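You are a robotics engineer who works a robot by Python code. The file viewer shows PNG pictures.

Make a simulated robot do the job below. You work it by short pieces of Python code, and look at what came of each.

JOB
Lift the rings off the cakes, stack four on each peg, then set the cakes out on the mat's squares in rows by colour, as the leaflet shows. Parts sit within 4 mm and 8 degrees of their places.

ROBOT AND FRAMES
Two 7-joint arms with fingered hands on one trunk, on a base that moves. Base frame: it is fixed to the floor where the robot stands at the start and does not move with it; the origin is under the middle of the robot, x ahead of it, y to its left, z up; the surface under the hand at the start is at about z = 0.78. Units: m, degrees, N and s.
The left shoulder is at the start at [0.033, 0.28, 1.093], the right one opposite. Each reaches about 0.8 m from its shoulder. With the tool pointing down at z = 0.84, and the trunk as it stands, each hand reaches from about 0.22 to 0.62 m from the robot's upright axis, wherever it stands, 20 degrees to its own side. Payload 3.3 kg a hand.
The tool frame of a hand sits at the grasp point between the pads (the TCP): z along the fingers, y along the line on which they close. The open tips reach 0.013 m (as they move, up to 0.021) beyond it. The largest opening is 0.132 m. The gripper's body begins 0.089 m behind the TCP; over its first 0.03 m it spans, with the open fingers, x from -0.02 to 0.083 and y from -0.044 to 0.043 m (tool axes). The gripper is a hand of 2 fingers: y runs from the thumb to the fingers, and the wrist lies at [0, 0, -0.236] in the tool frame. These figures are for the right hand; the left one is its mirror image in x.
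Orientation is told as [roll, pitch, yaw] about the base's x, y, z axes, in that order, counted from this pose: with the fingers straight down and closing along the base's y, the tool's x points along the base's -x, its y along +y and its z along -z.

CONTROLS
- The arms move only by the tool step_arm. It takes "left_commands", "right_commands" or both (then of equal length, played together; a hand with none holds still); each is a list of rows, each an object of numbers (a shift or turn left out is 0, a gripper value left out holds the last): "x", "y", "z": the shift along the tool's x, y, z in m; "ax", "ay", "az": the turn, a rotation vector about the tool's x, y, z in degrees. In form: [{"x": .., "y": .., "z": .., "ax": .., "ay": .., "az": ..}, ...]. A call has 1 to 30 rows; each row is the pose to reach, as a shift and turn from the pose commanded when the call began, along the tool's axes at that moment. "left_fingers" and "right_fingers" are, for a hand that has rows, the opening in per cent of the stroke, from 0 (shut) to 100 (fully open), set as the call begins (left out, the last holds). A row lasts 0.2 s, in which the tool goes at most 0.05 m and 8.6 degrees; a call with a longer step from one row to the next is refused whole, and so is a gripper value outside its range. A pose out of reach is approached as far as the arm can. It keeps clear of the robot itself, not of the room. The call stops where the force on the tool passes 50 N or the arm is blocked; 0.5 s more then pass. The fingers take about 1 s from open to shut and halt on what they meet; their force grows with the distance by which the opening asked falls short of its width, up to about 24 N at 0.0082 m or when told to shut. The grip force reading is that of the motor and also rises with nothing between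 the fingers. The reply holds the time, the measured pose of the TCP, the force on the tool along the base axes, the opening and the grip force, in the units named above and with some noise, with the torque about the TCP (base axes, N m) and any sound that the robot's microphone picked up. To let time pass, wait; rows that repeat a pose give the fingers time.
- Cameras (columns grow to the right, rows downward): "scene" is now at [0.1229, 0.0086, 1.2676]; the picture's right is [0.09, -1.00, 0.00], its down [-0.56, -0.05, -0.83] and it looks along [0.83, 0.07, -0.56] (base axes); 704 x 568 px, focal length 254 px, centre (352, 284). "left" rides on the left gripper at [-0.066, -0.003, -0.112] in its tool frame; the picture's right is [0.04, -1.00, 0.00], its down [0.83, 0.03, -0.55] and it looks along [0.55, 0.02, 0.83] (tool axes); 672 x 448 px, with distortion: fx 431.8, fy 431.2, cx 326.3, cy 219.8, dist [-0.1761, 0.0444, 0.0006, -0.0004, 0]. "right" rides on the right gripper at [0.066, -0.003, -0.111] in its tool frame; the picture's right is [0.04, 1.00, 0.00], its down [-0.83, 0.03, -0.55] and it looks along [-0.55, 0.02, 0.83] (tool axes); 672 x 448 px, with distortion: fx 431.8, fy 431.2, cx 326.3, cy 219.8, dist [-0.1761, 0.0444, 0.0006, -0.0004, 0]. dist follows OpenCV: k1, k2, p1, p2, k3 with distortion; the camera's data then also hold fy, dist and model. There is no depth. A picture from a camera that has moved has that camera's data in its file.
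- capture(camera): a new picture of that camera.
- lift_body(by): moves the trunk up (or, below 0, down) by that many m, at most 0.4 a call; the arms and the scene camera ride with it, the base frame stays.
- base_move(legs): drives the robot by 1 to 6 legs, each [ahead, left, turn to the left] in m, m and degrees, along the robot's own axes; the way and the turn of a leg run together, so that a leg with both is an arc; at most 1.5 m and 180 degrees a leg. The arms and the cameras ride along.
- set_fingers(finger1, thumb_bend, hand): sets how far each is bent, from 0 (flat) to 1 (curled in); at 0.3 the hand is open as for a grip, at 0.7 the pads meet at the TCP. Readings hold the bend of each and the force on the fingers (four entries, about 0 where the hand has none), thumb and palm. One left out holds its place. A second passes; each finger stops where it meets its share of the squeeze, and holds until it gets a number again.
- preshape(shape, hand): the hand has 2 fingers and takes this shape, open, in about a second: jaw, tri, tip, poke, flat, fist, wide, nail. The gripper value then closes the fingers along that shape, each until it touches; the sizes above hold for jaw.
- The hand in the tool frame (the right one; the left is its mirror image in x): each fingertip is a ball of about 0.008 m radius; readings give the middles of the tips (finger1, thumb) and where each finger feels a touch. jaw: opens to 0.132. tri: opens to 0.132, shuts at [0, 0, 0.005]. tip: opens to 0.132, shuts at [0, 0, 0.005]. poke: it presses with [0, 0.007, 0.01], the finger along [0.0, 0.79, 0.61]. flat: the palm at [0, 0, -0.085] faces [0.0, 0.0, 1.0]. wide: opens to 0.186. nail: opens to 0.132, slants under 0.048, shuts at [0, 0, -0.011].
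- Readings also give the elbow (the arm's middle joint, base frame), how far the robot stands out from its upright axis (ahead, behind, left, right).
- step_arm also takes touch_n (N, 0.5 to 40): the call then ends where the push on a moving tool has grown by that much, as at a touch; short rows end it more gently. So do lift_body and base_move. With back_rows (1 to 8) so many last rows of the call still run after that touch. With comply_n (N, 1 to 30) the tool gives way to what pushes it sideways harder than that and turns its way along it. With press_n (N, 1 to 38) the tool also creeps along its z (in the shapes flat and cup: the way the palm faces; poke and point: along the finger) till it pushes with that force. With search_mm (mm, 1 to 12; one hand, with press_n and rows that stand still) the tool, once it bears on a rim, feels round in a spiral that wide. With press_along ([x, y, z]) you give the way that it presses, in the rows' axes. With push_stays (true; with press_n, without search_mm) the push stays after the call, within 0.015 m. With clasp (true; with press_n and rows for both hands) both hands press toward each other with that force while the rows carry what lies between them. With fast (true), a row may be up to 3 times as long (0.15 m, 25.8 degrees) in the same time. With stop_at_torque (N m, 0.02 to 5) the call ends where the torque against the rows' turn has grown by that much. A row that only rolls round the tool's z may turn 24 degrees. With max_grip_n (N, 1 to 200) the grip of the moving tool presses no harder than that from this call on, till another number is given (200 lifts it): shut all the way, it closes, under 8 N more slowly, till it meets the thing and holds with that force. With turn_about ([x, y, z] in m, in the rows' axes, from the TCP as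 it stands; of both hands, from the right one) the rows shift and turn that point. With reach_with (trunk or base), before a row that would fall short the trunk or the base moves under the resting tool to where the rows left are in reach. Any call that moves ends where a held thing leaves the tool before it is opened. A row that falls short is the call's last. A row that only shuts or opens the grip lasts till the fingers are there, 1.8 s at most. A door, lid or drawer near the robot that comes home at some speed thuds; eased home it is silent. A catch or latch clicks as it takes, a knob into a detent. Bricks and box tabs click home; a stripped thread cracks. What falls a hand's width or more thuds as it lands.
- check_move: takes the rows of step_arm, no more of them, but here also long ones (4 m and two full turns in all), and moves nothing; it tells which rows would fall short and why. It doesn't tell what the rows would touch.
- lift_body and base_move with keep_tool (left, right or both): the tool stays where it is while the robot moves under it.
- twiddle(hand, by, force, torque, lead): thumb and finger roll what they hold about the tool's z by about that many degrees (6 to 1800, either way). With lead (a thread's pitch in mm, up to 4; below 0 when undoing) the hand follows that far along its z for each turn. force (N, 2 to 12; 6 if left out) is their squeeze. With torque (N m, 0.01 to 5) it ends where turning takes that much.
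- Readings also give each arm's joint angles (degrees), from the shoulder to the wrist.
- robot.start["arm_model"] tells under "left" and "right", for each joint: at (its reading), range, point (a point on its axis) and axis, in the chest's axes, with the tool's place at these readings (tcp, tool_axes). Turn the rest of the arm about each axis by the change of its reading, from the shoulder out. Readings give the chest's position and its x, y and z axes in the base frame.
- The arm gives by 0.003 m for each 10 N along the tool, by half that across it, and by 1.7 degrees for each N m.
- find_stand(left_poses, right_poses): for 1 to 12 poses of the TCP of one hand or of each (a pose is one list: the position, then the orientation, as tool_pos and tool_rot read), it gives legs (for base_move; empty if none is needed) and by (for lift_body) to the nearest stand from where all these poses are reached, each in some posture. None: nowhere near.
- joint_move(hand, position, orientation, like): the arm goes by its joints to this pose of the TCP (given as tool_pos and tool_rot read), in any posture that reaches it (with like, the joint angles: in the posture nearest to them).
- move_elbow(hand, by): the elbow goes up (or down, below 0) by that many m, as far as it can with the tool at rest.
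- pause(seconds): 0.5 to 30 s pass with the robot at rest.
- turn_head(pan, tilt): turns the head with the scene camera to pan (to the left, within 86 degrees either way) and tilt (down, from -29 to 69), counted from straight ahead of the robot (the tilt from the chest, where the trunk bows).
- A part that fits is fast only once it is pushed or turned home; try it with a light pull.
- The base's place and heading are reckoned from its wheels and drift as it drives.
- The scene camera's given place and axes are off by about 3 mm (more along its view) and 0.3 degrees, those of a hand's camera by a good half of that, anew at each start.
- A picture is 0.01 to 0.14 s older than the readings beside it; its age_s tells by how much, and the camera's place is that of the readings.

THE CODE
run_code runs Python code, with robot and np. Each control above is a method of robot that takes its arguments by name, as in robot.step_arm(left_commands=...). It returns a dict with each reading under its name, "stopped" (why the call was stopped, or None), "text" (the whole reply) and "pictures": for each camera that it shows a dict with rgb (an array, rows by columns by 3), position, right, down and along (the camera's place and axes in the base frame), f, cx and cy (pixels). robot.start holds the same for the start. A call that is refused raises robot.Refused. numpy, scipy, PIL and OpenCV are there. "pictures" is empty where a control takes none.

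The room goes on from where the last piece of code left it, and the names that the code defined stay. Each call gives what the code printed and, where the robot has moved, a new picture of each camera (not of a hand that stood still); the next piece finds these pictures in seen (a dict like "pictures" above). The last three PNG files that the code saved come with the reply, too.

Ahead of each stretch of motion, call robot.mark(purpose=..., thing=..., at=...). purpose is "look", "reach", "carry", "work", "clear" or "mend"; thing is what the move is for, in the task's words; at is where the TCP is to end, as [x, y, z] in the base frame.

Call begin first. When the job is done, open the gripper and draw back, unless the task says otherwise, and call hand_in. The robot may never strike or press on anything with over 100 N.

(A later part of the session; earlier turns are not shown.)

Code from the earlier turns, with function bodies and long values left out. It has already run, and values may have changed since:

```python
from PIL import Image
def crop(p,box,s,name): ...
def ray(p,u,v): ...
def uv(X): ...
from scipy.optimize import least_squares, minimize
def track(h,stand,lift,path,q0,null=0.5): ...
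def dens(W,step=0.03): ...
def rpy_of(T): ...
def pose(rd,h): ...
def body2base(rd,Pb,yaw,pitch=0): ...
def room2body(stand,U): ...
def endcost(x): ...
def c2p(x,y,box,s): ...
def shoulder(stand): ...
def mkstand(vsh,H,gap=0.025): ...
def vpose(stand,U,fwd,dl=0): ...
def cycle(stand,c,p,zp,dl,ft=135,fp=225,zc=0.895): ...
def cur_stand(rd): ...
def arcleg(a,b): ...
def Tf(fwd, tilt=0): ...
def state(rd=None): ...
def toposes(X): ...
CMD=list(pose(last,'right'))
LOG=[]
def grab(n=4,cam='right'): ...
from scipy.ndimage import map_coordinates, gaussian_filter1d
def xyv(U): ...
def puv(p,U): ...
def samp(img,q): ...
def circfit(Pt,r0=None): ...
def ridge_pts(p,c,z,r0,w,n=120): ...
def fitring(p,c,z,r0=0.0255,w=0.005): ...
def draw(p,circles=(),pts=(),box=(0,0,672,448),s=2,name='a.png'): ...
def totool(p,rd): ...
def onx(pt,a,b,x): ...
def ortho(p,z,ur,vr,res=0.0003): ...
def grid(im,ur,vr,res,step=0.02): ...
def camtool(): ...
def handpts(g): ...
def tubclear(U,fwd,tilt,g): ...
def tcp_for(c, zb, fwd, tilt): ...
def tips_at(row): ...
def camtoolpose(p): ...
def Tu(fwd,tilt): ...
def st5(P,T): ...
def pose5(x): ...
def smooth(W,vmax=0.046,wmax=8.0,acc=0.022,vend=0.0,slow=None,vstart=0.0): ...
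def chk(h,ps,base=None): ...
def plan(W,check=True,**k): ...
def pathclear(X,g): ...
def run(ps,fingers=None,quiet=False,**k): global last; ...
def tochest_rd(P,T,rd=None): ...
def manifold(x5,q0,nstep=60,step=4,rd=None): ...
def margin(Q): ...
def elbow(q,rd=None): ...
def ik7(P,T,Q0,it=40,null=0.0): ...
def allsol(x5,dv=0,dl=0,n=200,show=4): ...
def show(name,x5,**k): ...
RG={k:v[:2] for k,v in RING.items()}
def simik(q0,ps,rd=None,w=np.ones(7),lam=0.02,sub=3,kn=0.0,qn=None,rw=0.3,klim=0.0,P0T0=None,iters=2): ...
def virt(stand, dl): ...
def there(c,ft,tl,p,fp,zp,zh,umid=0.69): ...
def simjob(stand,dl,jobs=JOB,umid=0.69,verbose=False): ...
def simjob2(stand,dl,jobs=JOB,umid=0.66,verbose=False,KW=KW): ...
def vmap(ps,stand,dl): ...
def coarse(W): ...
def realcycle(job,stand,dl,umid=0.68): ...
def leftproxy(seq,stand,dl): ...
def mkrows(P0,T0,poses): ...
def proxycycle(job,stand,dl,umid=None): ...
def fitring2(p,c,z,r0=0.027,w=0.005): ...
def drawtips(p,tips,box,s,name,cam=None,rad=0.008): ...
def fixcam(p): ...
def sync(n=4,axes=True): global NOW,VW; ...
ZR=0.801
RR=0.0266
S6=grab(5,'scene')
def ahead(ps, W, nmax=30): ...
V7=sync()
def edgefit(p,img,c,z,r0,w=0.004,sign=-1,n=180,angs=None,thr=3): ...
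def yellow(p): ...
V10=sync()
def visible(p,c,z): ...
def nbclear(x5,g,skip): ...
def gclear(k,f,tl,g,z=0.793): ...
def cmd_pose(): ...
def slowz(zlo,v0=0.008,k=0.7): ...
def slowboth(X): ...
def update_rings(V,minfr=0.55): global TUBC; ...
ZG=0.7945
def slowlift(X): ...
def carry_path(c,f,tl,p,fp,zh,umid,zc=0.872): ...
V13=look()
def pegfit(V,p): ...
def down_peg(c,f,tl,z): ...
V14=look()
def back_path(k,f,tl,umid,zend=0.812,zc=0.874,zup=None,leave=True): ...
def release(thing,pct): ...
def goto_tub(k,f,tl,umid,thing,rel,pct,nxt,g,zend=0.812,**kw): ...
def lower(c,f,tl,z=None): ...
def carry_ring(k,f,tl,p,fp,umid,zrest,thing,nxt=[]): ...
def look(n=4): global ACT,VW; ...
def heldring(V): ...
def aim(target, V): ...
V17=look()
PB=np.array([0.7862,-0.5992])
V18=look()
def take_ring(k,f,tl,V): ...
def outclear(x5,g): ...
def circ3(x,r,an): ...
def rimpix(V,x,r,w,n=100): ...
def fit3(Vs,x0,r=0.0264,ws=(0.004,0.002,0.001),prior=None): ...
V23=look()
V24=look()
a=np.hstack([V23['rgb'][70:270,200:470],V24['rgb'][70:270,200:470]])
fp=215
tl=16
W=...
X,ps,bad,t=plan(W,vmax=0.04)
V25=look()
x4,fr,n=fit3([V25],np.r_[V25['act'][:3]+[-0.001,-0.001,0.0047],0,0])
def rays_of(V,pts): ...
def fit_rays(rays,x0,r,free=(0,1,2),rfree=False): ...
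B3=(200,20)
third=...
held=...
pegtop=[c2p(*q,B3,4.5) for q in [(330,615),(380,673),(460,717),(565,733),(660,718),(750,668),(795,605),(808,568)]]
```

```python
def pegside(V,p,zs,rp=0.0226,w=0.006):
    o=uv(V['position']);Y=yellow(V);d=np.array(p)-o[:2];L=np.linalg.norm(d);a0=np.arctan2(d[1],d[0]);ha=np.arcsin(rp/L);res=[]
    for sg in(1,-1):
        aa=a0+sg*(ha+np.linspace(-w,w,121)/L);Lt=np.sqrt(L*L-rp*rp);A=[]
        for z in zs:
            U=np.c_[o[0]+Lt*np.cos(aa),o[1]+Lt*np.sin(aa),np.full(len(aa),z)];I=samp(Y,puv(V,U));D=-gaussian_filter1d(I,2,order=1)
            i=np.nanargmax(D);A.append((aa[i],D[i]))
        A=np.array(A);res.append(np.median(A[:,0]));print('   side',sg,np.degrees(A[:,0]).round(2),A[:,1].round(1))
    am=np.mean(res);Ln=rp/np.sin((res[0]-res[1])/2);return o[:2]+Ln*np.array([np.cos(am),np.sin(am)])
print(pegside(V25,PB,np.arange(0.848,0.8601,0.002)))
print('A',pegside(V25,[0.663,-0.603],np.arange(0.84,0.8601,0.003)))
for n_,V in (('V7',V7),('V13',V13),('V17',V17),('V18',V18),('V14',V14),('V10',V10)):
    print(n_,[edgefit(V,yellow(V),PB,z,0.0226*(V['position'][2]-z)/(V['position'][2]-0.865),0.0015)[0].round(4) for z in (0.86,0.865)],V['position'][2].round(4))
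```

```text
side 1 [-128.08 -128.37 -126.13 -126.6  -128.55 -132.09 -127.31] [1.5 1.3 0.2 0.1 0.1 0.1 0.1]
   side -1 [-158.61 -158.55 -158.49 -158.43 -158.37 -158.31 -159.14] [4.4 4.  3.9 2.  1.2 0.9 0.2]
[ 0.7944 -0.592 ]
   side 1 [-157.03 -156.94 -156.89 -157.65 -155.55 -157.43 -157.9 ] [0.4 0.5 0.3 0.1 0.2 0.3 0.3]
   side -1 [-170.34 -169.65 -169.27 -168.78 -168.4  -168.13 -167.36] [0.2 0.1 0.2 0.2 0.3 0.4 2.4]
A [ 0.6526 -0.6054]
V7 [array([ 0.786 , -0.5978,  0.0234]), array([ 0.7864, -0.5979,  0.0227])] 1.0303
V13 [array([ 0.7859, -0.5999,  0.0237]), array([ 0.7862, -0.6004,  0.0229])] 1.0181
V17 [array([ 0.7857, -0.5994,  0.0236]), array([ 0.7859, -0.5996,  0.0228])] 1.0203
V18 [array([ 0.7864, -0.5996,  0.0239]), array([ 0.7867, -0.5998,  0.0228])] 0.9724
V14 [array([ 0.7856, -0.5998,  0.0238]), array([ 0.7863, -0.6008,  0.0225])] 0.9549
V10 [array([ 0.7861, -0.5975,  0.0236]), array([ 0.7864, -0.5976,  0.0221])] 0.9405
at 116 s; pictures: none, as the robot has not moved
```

```python
crop(V25,(245,25,415,195),8,'a.png')
def side2(V,L_,R_,rp):
    o=uv(V['position']);az=[np.mean([np.arctan2(*uv(ray(V,*q)[1])[1::-1]) for q in S]) for S in (L_,R_)]
    am=np.mean(az);return o[:2]+rp/np.sin(abs(az[0]-az[1])/2)*np.array([np.cos(am),np.sin(am)])
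Yy=yellow(V25)
def rowedge(y,x0,x1,sg):
    I=gaussian_filter1d(Yy[y,x0:x1],0.7,order=1)*sg;i=I.argmax();return x0+i+0.5*(I[i-1]-I[i+1])/(I[i-1]-2*I[i]+I[i+1]),y
Lp=[rowedge(y,250,270,1) for y in (108,112,116,120)];Rp=[rowedge(y,378,395,-1) for y in (84,90,96,102)];print(Lp,Rp)
print(side2(V25,Lp,Rp,0.0235),uv(V25['position']))
```

```text
[(np.float64(258.72049905512864), 108), (np.float64(258.8115583791713), 112), (np.float64(257.738696313717), 116), (np.float64(257.619955182384), 120)] [(np.float64(393.167034563269), 84), (np.float64(385.1617019715385), 90), (np.float64(386.3473308693375), 96), (np.float64(387.22333954036895), 102)]
[ 0.789  -0.5952] [ 0.8635 -0.5405  0.9822]
at 116 s; pictures: a.png
```

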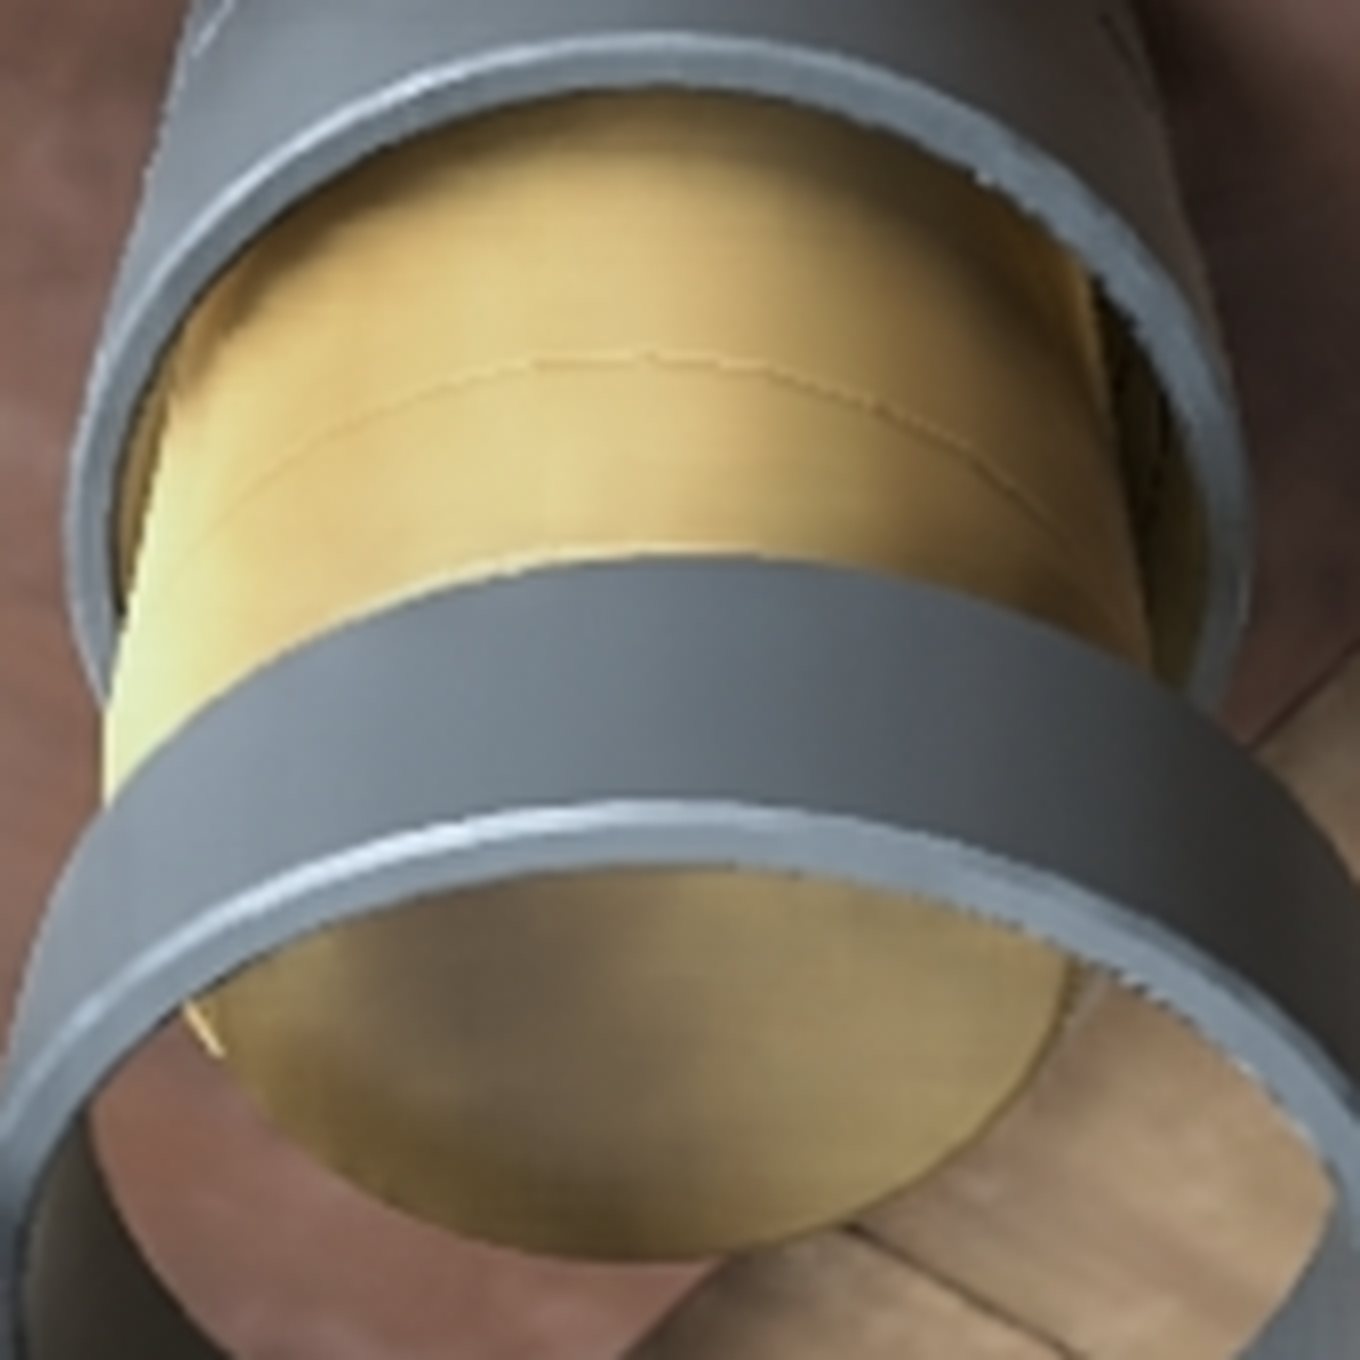

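```python
B4=(245,25)
Lp=[c2p(*q,B4,8) for q in [(160,420),(143,510),(125,610),(108,700)]];Rp=[c2p(*q,B4,8) for q in [(1110,440),(1135,570),(1155,670)]]
print('sides',side2(V25,Lp,Rp,0.0235),side2(V25,Lp,Rp,0.0232))
top=[c2p(*q,B4,8) for q in [(225,1055),(290,1135),(400,1205),(520,1247),(650,1262),(780,1245),(900,1198),(1000,1105),(1055,1020),(1068,970)]]
for r_ in (0.019,0.0195,0.02): print('top',fit_rays(rays_of(V25,top),[*PB,0.864,0,0],r_))
inner=[c2p(*q,B4,8) for q in [(107,540),(120,440),(190,315),(300,205),(450,125),(650,86),(850,125),(1000,205),(1120,315),(1190,430),(1210,560)]]
for r_ in (0.025,0.0253): print('third inner',fit_rays(rays_of(V25,inner),[*PB,0.844,0,0],r_))
print('camera own pose',st5(*camtoolpose(grab(1))),'reading',V25['act'],'cmd',st5(*CMD))
print([ (l['chest position'],l['robot x, y, heading']) for l in LOG[-4:]])
```

```text
sides [ 0.7881 -0.5952] [ 0.789  -0.5945]
top (array([ 0.7869, -0.5962,  0.866 ,  0.    ,  0.    ,  0.019 ]), np.float64(0.00011667098867563785))
top (array([ 0.7849, -0.5977,  0.8629,  0.    ,  0.    ,  0.0195]), np.float64(0.00011962356718439766))
top (array([ 0.7829, -0.5992,  0.8599,  0.    ,  0.    ,  0.02  ]), np.float64(0.0001225673825343214))
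third inner (array([ 0.7921, -0.5935,  0.8487,  0.    ,  0.    ,  0.025 ]), np.float64(0.0001335544850703498))
third inner (array([ 0.7912, -0.5942,  0.8471,  0.    ,  0.    ,  0.0253]), np.float64(0.00013509970936092128))
camera own pose [  0.7901  -0.6      0.8873 215.1391  15.7241] reading [  0.7892  -0.5977   0.8869 215.0831  15.7621] cmd [  0.7872  -0.5982   0.889  215.      16.    ]
[([1.274, -0.2204, 1.2874], [1.2814, -0.2191, -131.9]), ([1.2741, -0.2203, 1.2874], [1.2814, -0.2191, -131.9]), ([1.2743, -0.2203, 1.2874], [1.2814, -0.2191, -131.9]), ([1.2767, -0.2224, 1.2826], [1.2814, -0.2191, -131.9])]
at 116 s; pictures: none, as the robot has not moved
```

```python
c=aim(V25['act'][:2]+[-0.001,0.0035],V25)
X,ps,bad,t=plan([(*c,0.8785,fp,tl)],vmax=0.006);assert not bad
r=run(ps);V26=look();crop(V26,(225,50,445,270),6,'a.png');print(V26['act'])
```

```text
t 117.2 stop None at [  0.7873  -0.595    0.8792 214.9     15.7   ] err [ 0.1 -0.6  0.7] F [-0.4, 0.1, -1.2] gap 0.0521 grip 5.1 
   tips [[-0.0003, 0.0334, 0.0047], [0.0004, -0.034, 0.0048]] ff [4.5, 0.0, 0.0, 0.0, 4.5, 0.0] q [84.9, 6.1, -107.4, 68.9, -65.7, -13.8, 69.5] chest z 1.2826
[  0.7873  -0.595    0.8792 214.948   15.7248]
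at 117 s; pictures: scene, right, a.png
```

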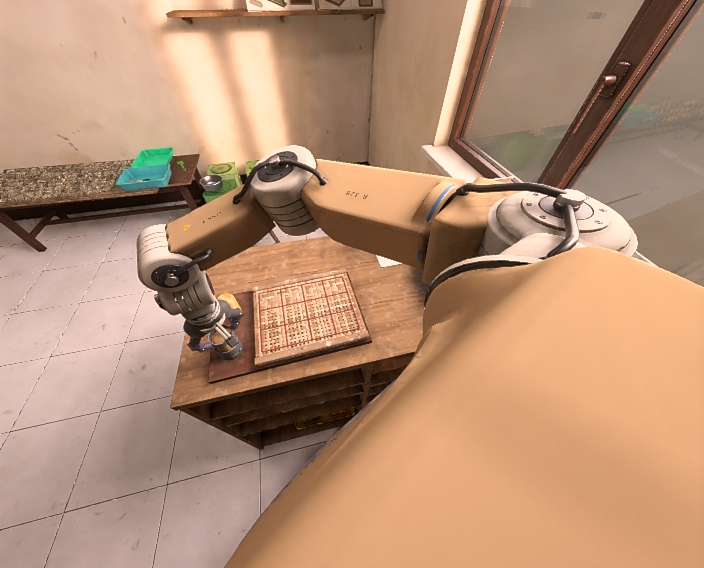

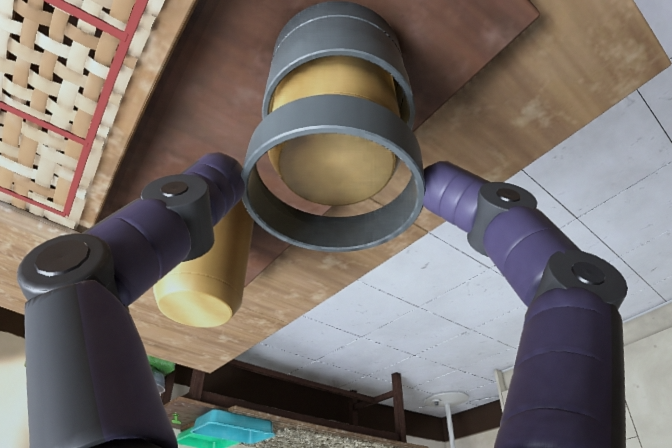

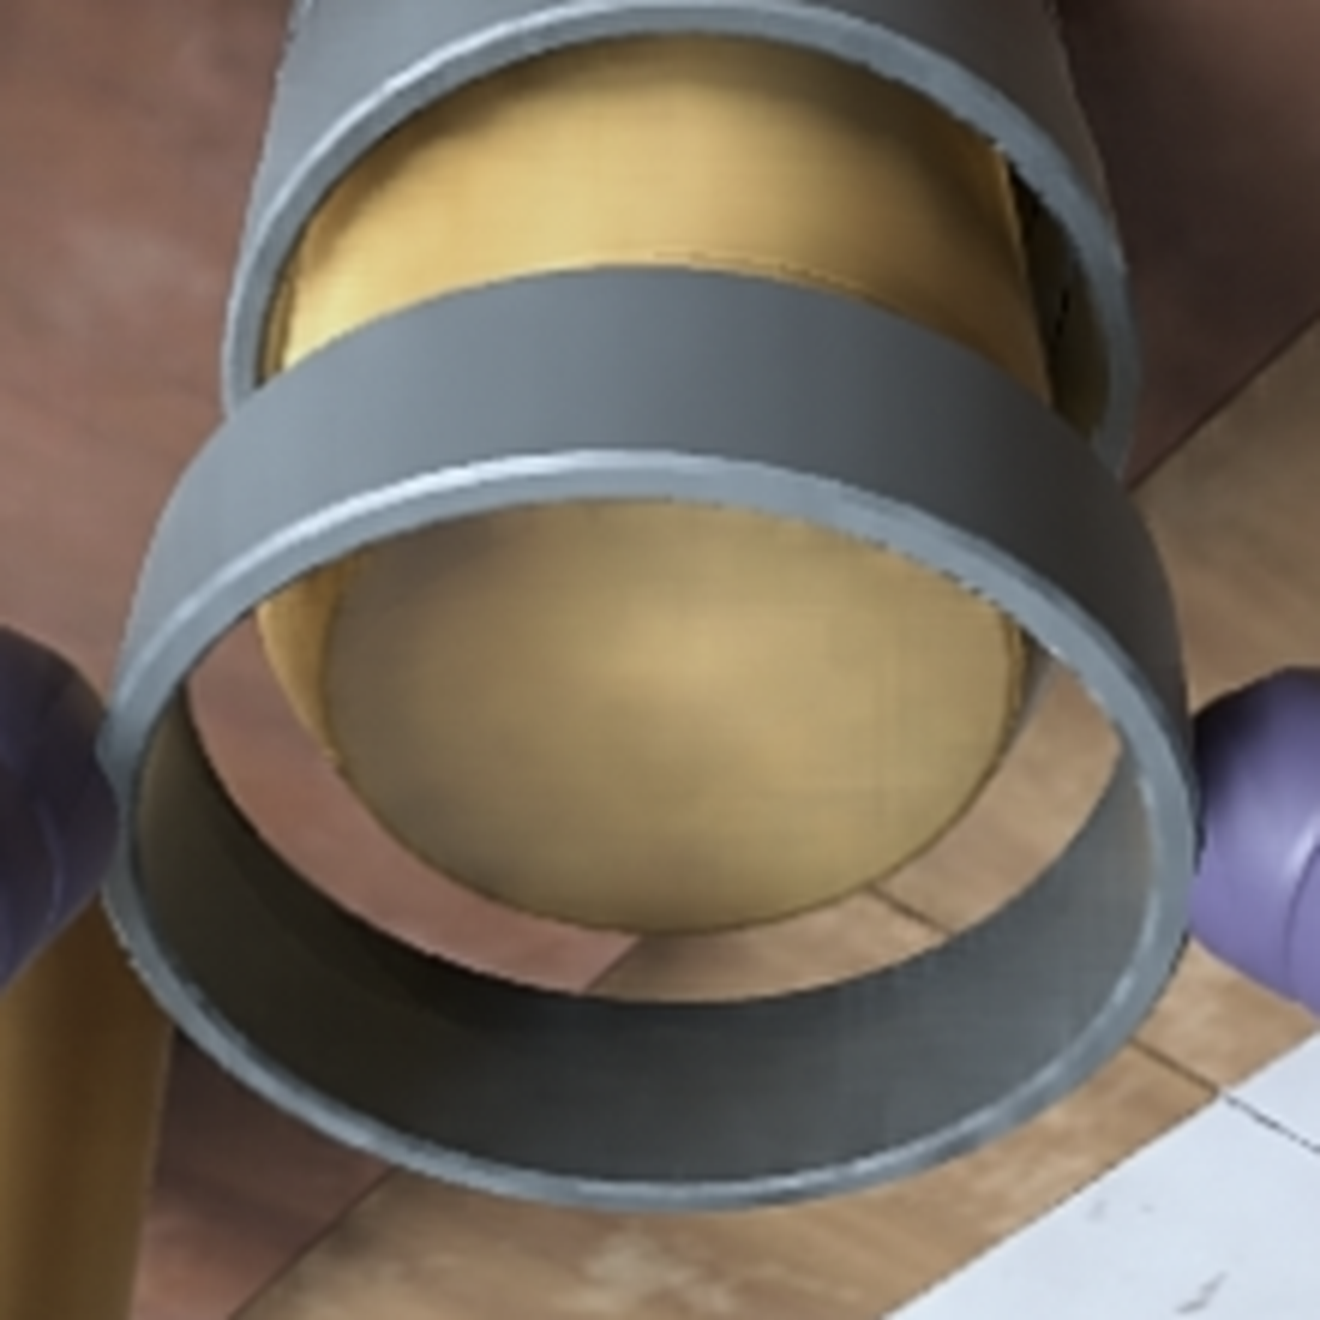

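```python
B5=(225,50);cp=lambda L:[c2p(*q,B5,6) for q in L]
top=cp([(352,565),(328,630),(324,700),(345,775),(420,862),(540,918),(670,935),(800,915),(910,858),(985,770),(1018,680),(1015,625)])
inb=cp([(186,690),(205,770),(280,875),(410,955),(560,995),(700,1003),(860,975),(990,905),(1085,805),(1120,740)])
outb=cp([(165,520),(245,410),(370,325),(520,277),(660,264),(820,285),(980,355),(1100,455),(1165,580)])
print('act',V26['act'])
for r_ in (0.019,0.0195,0.02): print('top',fit_rays(rays_of(V26,top),[*PB,0.864,0,0],r_))
for ri,ro in ((0.0251,0.0276),(0.0253,0.0279)):
    ra=np.r_[rays_of(V26,inb),rays_of(V26,outb)];rr=np.r_[[ri]*len(inb),[ro]*len(outb)]
    def res(x):
        n=np.array([x[3],x[4],1.]);t=((x[:3]-ra[:,:3])@n)/(ra[:,3:]@n);P=ra[:,:3]+t[:,None]*ra[:,3:];return np.linalg.norm(P-x[:3],axis=1)-rr
    s=least_squares(res,[*PB,0.868,0,0]);print('ring bottom',s.x,np.abs(s.fun).mean())
```

```text
act [  0.7873  -0.595    0.8792 214.948   15.7248]
top (array([ 0.7869, -0.5975,  0.8693,  0.    ,  0.    ,  0.019 ]), np.float64(0.00013070127465241842))
top (array([ 0.785 , -0.599 ,  0.8665,  0.    ,  0.    ,  0.0195]), np.float64(0.00013409025494949168))
top (array([ 0.783 , -0.6006,  0.8637,  0.    ,  0.    ,  0.02  ]), np.float64(0.0001374756997713332))
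ring bottom [ 0.7883 -0.5953  0.8723 -0.0254 -0.005 ] 0.0001155486970209096
ring bottom [ 0.7876 -0.5959  0.8714 -0.026  -0.0053] 0.00012324807598721447
at 117 s; pictures: none, as the robot has not moved
```

```python
c=st5(*CMD)[:2]+0.0018*np.array([-0.819,-0.574])+0.0004*np.array([0.574,-0.819])
zs_=[0.8765,0.874,0.8715,0.869,0.866,0.863,0.860,0.857,0.8545]
ps=[pose5([*c,z,fp,tl]) for z in zs_];print(chk('right',ps))
r=run(ps,touch_n=3);V27=look();crop(V27,(225,50,445,270),6,'a.png')
```

```text
([], 'every row is in reach')
t 119.3 stop None at [  0.7873  -0.5958   0.8552 214.8729  15.7   ] err [ 1.4 -0.   0.7] F [0.2, 0.0, 0.2] gap 0.0521 grip 5.1 
   tips [[-0.0003, 0.0334, 0.0047], [0.0004, -0.034, 0.0048]] ff [4.7, 0.0, 0.0, 0.1, 4.3, 0.0] q [81.8, 4.9, -108.8, 64.8, -62.4, -14.4, 66.9] chest z 1.2826
at 119 s; pictures: scene, right, a.png
```

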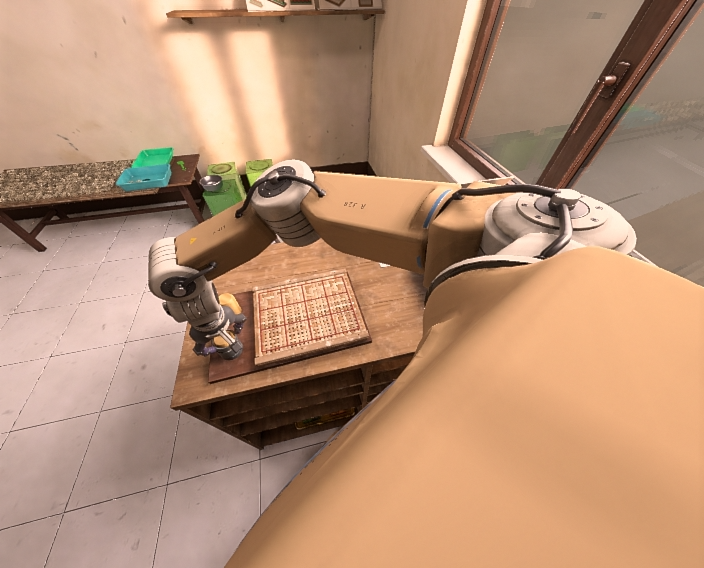

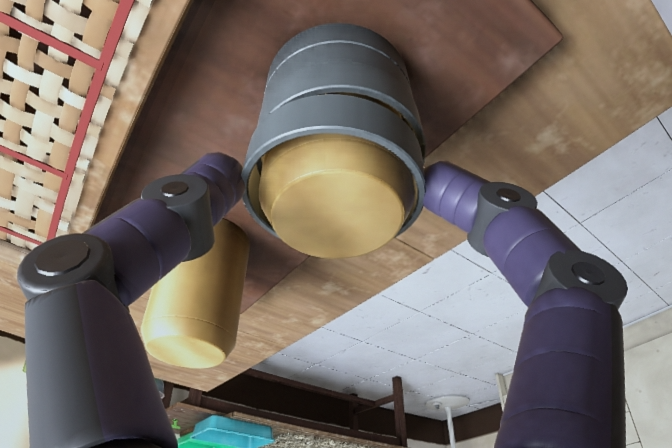

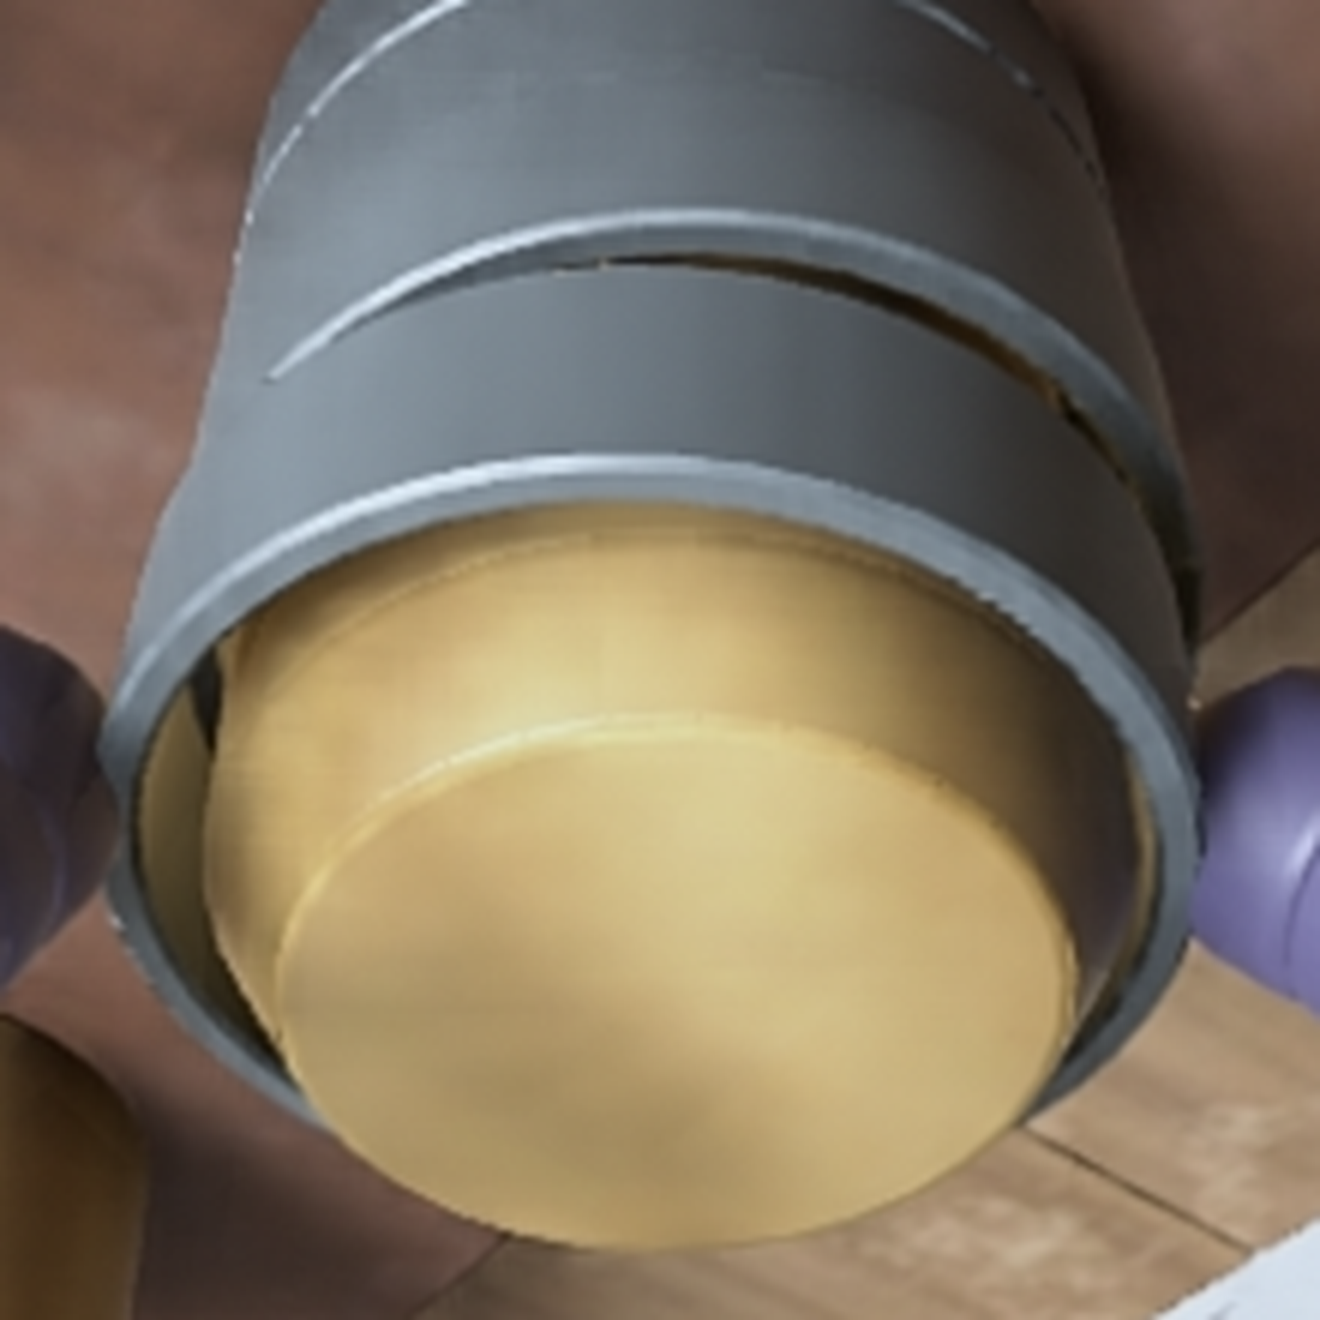

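```python
top=cp([(275,1000),(300,900),(380,812),(500,745),(660,720),(820,738),(950,795),(1045,890),(1075,985),(1040,1100),(930,1195),(790,1240),(660,1250),(520,1232),(390,1175),(305,1095)])
for z in (0.862,0.866,0.87): print('B top',fit_rays(rays_of(V27,top),[*PB,z,0,0],0.02,(0,1),True))
crop(V27,(130,300,250,380),10,'b.png')
c=st5(*CMD)[:2]+0.0013*np.array([0.574,-0.819])+0.0005*np.array([0.819,0.574])
ps=[pose5([*c,z,fp,tl]) for z in (0.8535,0.8523)]
r=run(ps);V28=look();crop(V28,(225,20,445,270),5,'a.png')
```

```text
B top (array([ 0.7814, -0.603 ,  0.862 ,  0.    ,  0.    ,  0.021 ]), np.float64(0.00013398735135107835))
B top (array([ 0.785 , -0.6001,  0.866 ,  0.    ,  0.    ,  0.02  ]), np.float64(0.0001279566819387401))
B top (array([ 0.7887, -0.5972,  0.87  ,  0.    ,  0.    ,  0.0191]), np.float64(0.00012192130489349922))
t 120.0 stop None at [  0.788   -0.5959   0.8535 214.8729  15.7   ] err [0.9 0.6 1.2] F [1.1, 0.3, 1.4] gap 0.0521 grip 4.5 
   tips [[-0.0003, 0.0334, 0.0047], [0.0004, -0.034, 0.0048]] ff [4.4, 0.1, 0.0, 0.1, 4.6, 0.0] q [81.8, 4.7, -108.9, 64.5, -62.4, -14.4, 66.9] chest z 1.2826
at 120 s; pictures: scene, b.png, a.png
```

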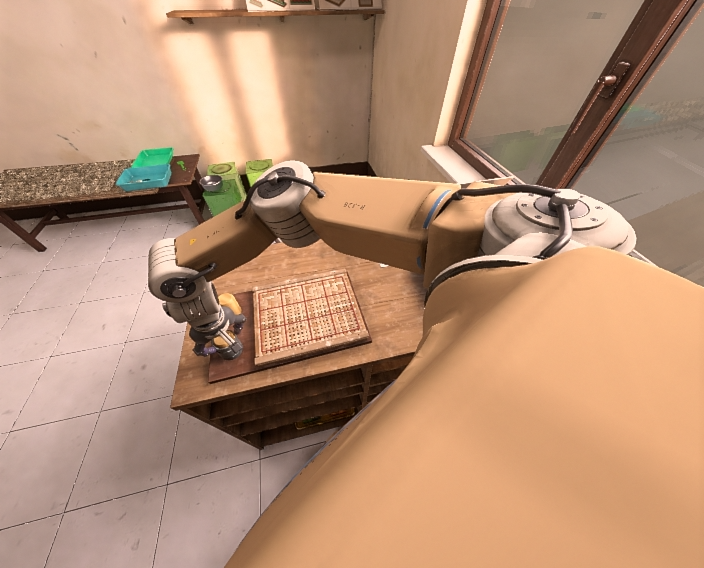

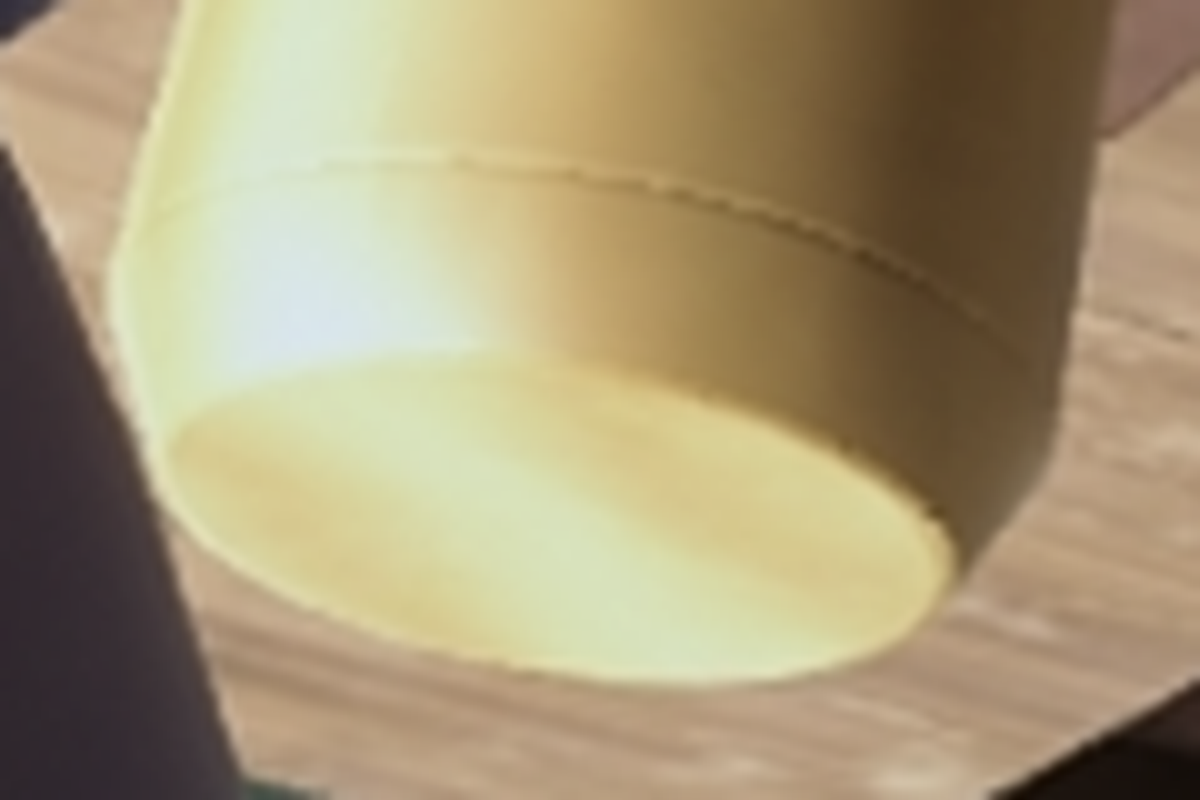

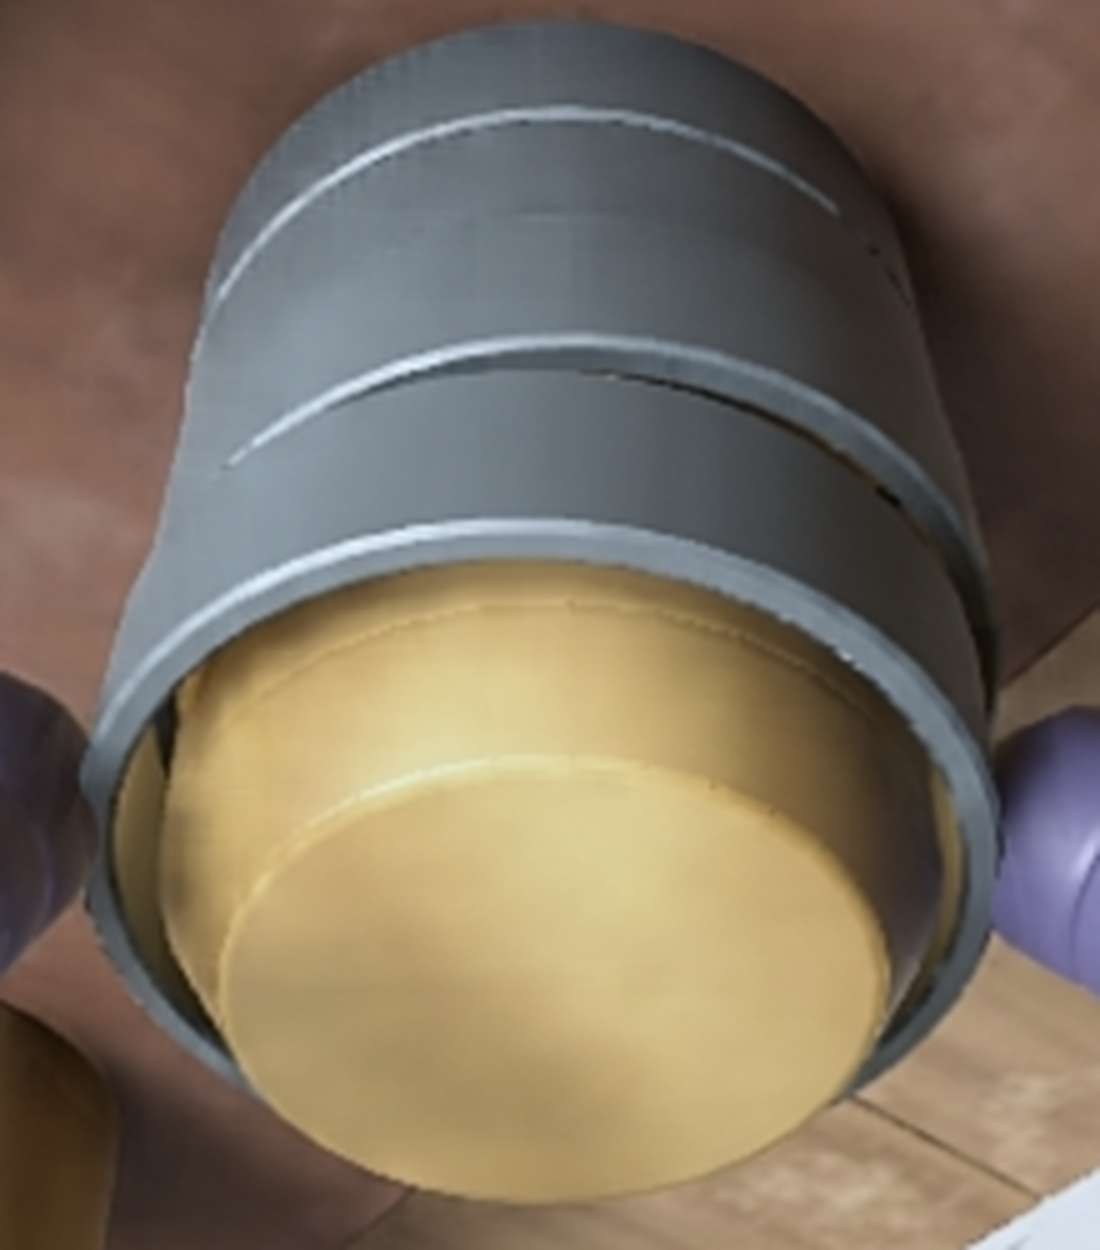

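```python
topA=[c2p(*q,(130,300),10) for q in [(160,465),(215,400),(350,358),(500,352),(700,392),(850,462),(945,540),(955,580),(900,645),(790,680),(670,688),(500,665),(330,610),(210,540)]]
for z in (0.865,0.867,0.869): print('A top',fit_rays(rays_of(V27,topA),[0.663,-0.603,z,0,0],0.02,(0,1),True))
PA=np.array([0.6625,-0.6035]);ZTOP=0.867
k=(0,0);f,tl=219,27
nxt=carry_path(RG[k],f,tl,PA,225,0.886,0.69)[1:]+[(*PA,0.806,225,tl)]
r=goto_tub(k,f,tl,0.70,"fifth ring","fourth ring",47.5,nxt,0.062)
V29=look();x3,fr,n=fit3([V29],[*RG[k],ZR,0,0],ws=(0.003,0.0015,0.001));print(x3,fr,fitring2(V29,RG[k],ZR,RR),RG[k],V29['act'])
```

```text
A top (array([ 0.6556, -0.6048,  0.865 ,  0.    ,  0.    ,  0.0202]), np.float64(0.00033836048228822683))
A top (array([ 0.6604, -0.6032,  0.867 ,  0.    ,  0.    ,  0.0198]), np.float64(0.0003302791854527787))
A top (array([ 0.6652, -0.6017,  0.869 ,  0.    ,  0.    ,  0.0193]), np.float64(0.0003221958538524858))
19 every row is in reach [0.0042 0.0081] ([], 'every row is in reach') (np.float64(0.9), np.float64(4.7), np.float64(3.7))
t 121.0 stop None at [  0.7882  -0.5959   0.8531 214.9     15.7   ] err [1.1 0.6 0.8] F [-0.1, 0.7, 0.5] gap 0.0617 grip 0.1 
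   tips [[0.0003, 0.039, 0.0052], [-0.0001, -0.0395, 0.0045]] ff [0.0, 0.0, 0.1, 0.1, 0.1, 0.1] q [81.7, 4.7, -108.9, 64.5, -62.3, -14.4, 66.9] chest z 1.2826
t 126.1 stop None at [  0.6661   0.0597   0.8129 219.1     26.9   ] err [-0.3 -0.5  0.9] F [0.4, 0.0, -0.5] gap 0.0622 grip 0.0 
   tips [[0.0003, 0.039, 0.0052], [0.0001, -0.0411, 0.0056]] ff [0.1, 0.0, 0.0, 0.0, 0.1, 0.0] q [122.2, 119.5, -145.7, 66.1, -39.5, 15.4, -42.4] chest z 1.2852
[ 0.6669  0.0636  0.8015  0.0004 -0.0078] 0.9 (array([0.6664, 0.0632, 0.0263]), np.float64(0.9583333333333334)) [0.6665 0.0602] [  0.6661   0.0597   0.8129 219.0997  26.8709]
at 126 s; pictures: scene, right
```

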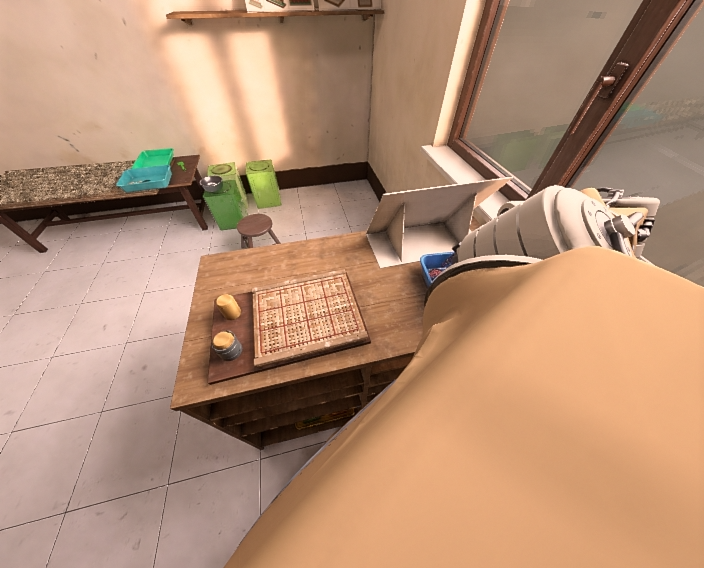

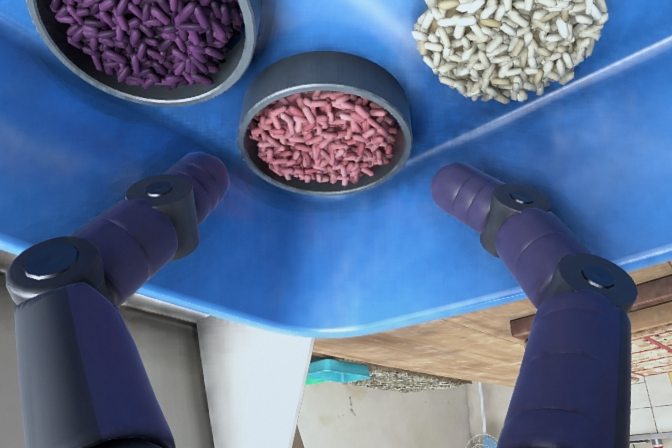

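```python
S8=grab(6,'scene')
ur=(0.56,0.70);vr=(-0.13,0.08)
a=ortho(S6,0.84,(0.58,0.72),(-0.14,0.10),0.0004);b=ortho(S8,0.84,(0.58,0.72),(-0.14,0.10),0.0004)
Image.fromarray(np.hstack([grid(a,(0.58,0.72),(-0.14,0.10),0.0004),grid(b,(0.58,0.72),(-0.14,0.10),0.0004)])).resize((1400,1200)).save('a.png')
print('cam own',st5(*camtoolpose(grab(1))))
print(fit3([V29],[*RG[(0,1)],ZR,0,0],ws=(0.004,0.0015,0.001)),RG[(0,1)])
crop(S8,(200,320,260,370),12,'b.png')
```

```text
cam own [  0.6686   0.059    0.8117 219.0995  26.8419]
(array([ 0.6734,  0.127 ,  0.8015,  0.0026, -0.0356]), np.float64(1.0), 59) [0.6733 0.1248]
at 126 s; pictures: a.png, b.png
```

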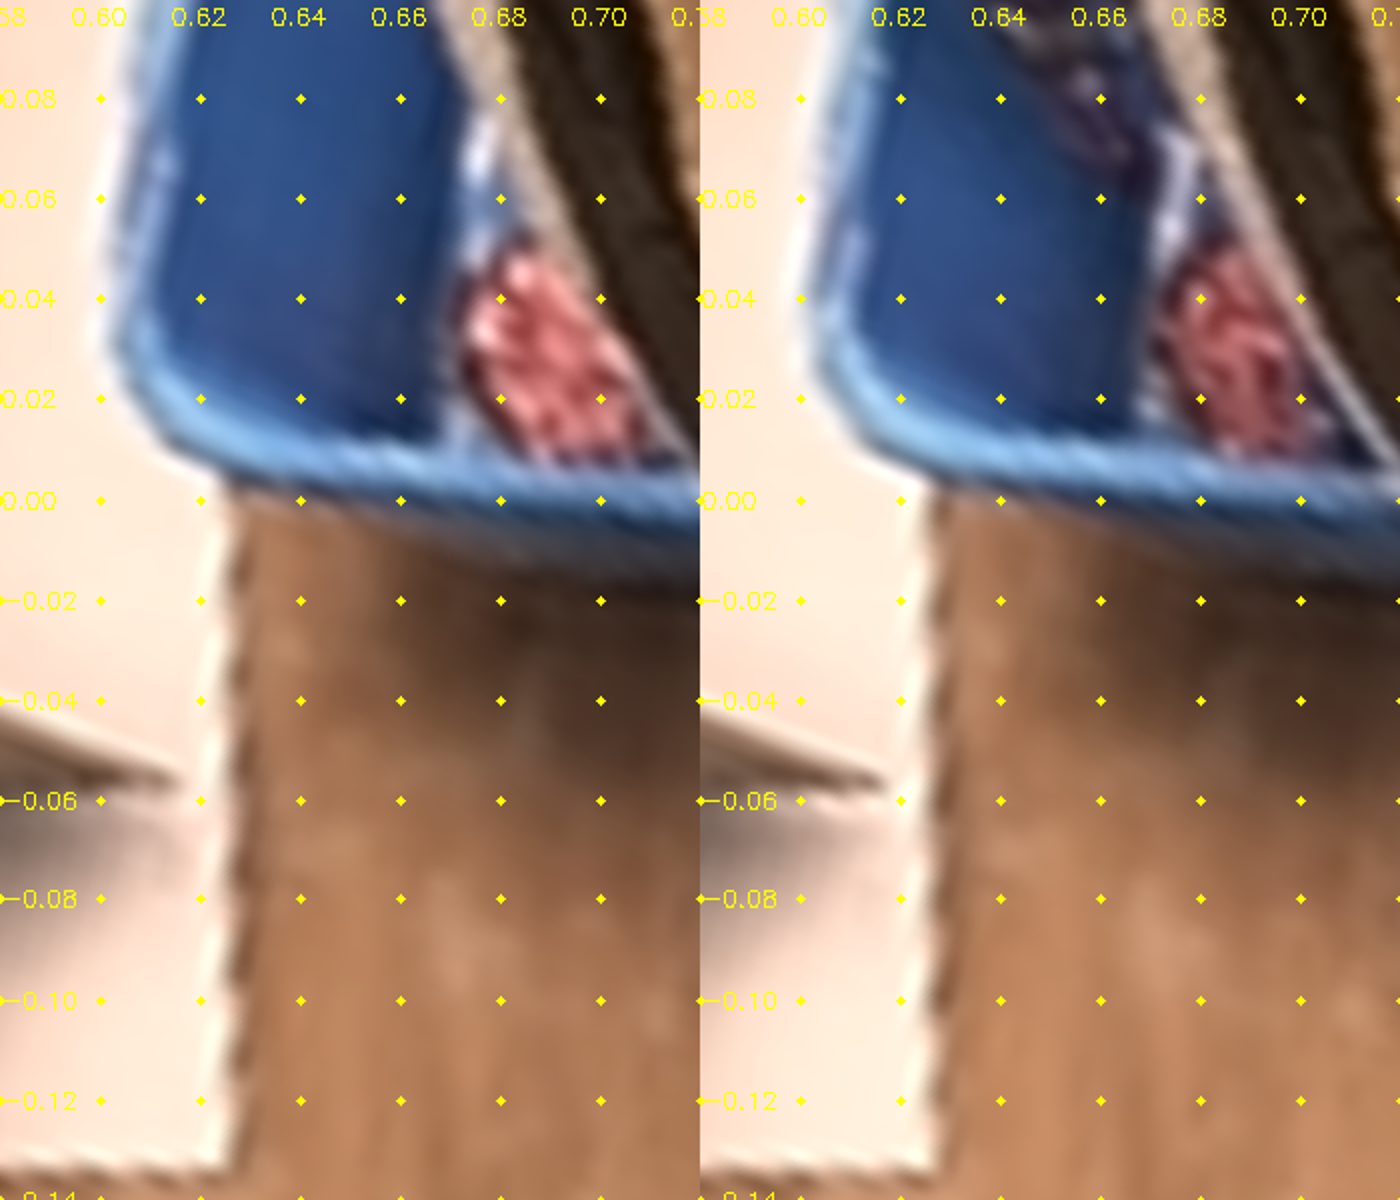

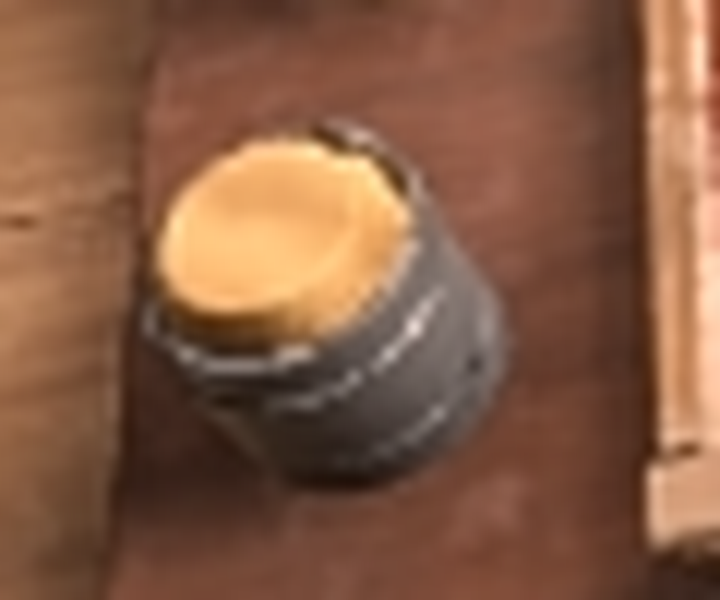

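```python
RG[k]=np.array([0.6665,0.0630])
X,ps,bad,t=plan([(*aim(RG[k],V29),0.805,f,tl),(*aim(RG[k],V29),ZG,f,tl)],vmax=0.008);print(t,ahead(ps,nxt))
r=lower(aim(RG[k],V29),f,tl);V30=look();x3,fr,n=fit3([V30],[*RG[k],ZR,0,0],ws=(0.003,0.0015,0.001));print(x3,fr,(x3[:3]-V30['act'][:3])*1000,fitring2(V30,RG[k],ZR,RR))
```

```text
every row is in reach ([2, 3, 4, 5], 'right hand would fall short: row 5, 6, 7, 8 (row 5: joint 3, 5 at its end (1 is at the shoulder); short by 0.078 m and 0.0 degrees; another posture of the arm reaches the')
t 127.0 stop None at [  0.6667   0.065    0.7952 218.9546  27.0001] err [0.1 1.8 0.7] F [-0.4, -0.2, -0.9] gap 0.0622 grip 0.0 
   tips [[0.0003, 0.039, 0.0052], [0.0001, -0.0411, 0.0056]] ff [0.0, 0.0, 0.1, 0.0, 0.0, 0.0] q [133.4, 122.7, -146.3, 57.9, -47.2, 12.9, -53.1] chest z 1.285
[ 0.6664  0.0648  0.7989  0.0032 -0.0046] 0.8585858585858586 [-0.3087 -0.2778  3.6428] (array([0.6689, 0.067 , 0.0254]), np.float64(0.9))
at 127 s; pictures: scene, right
```

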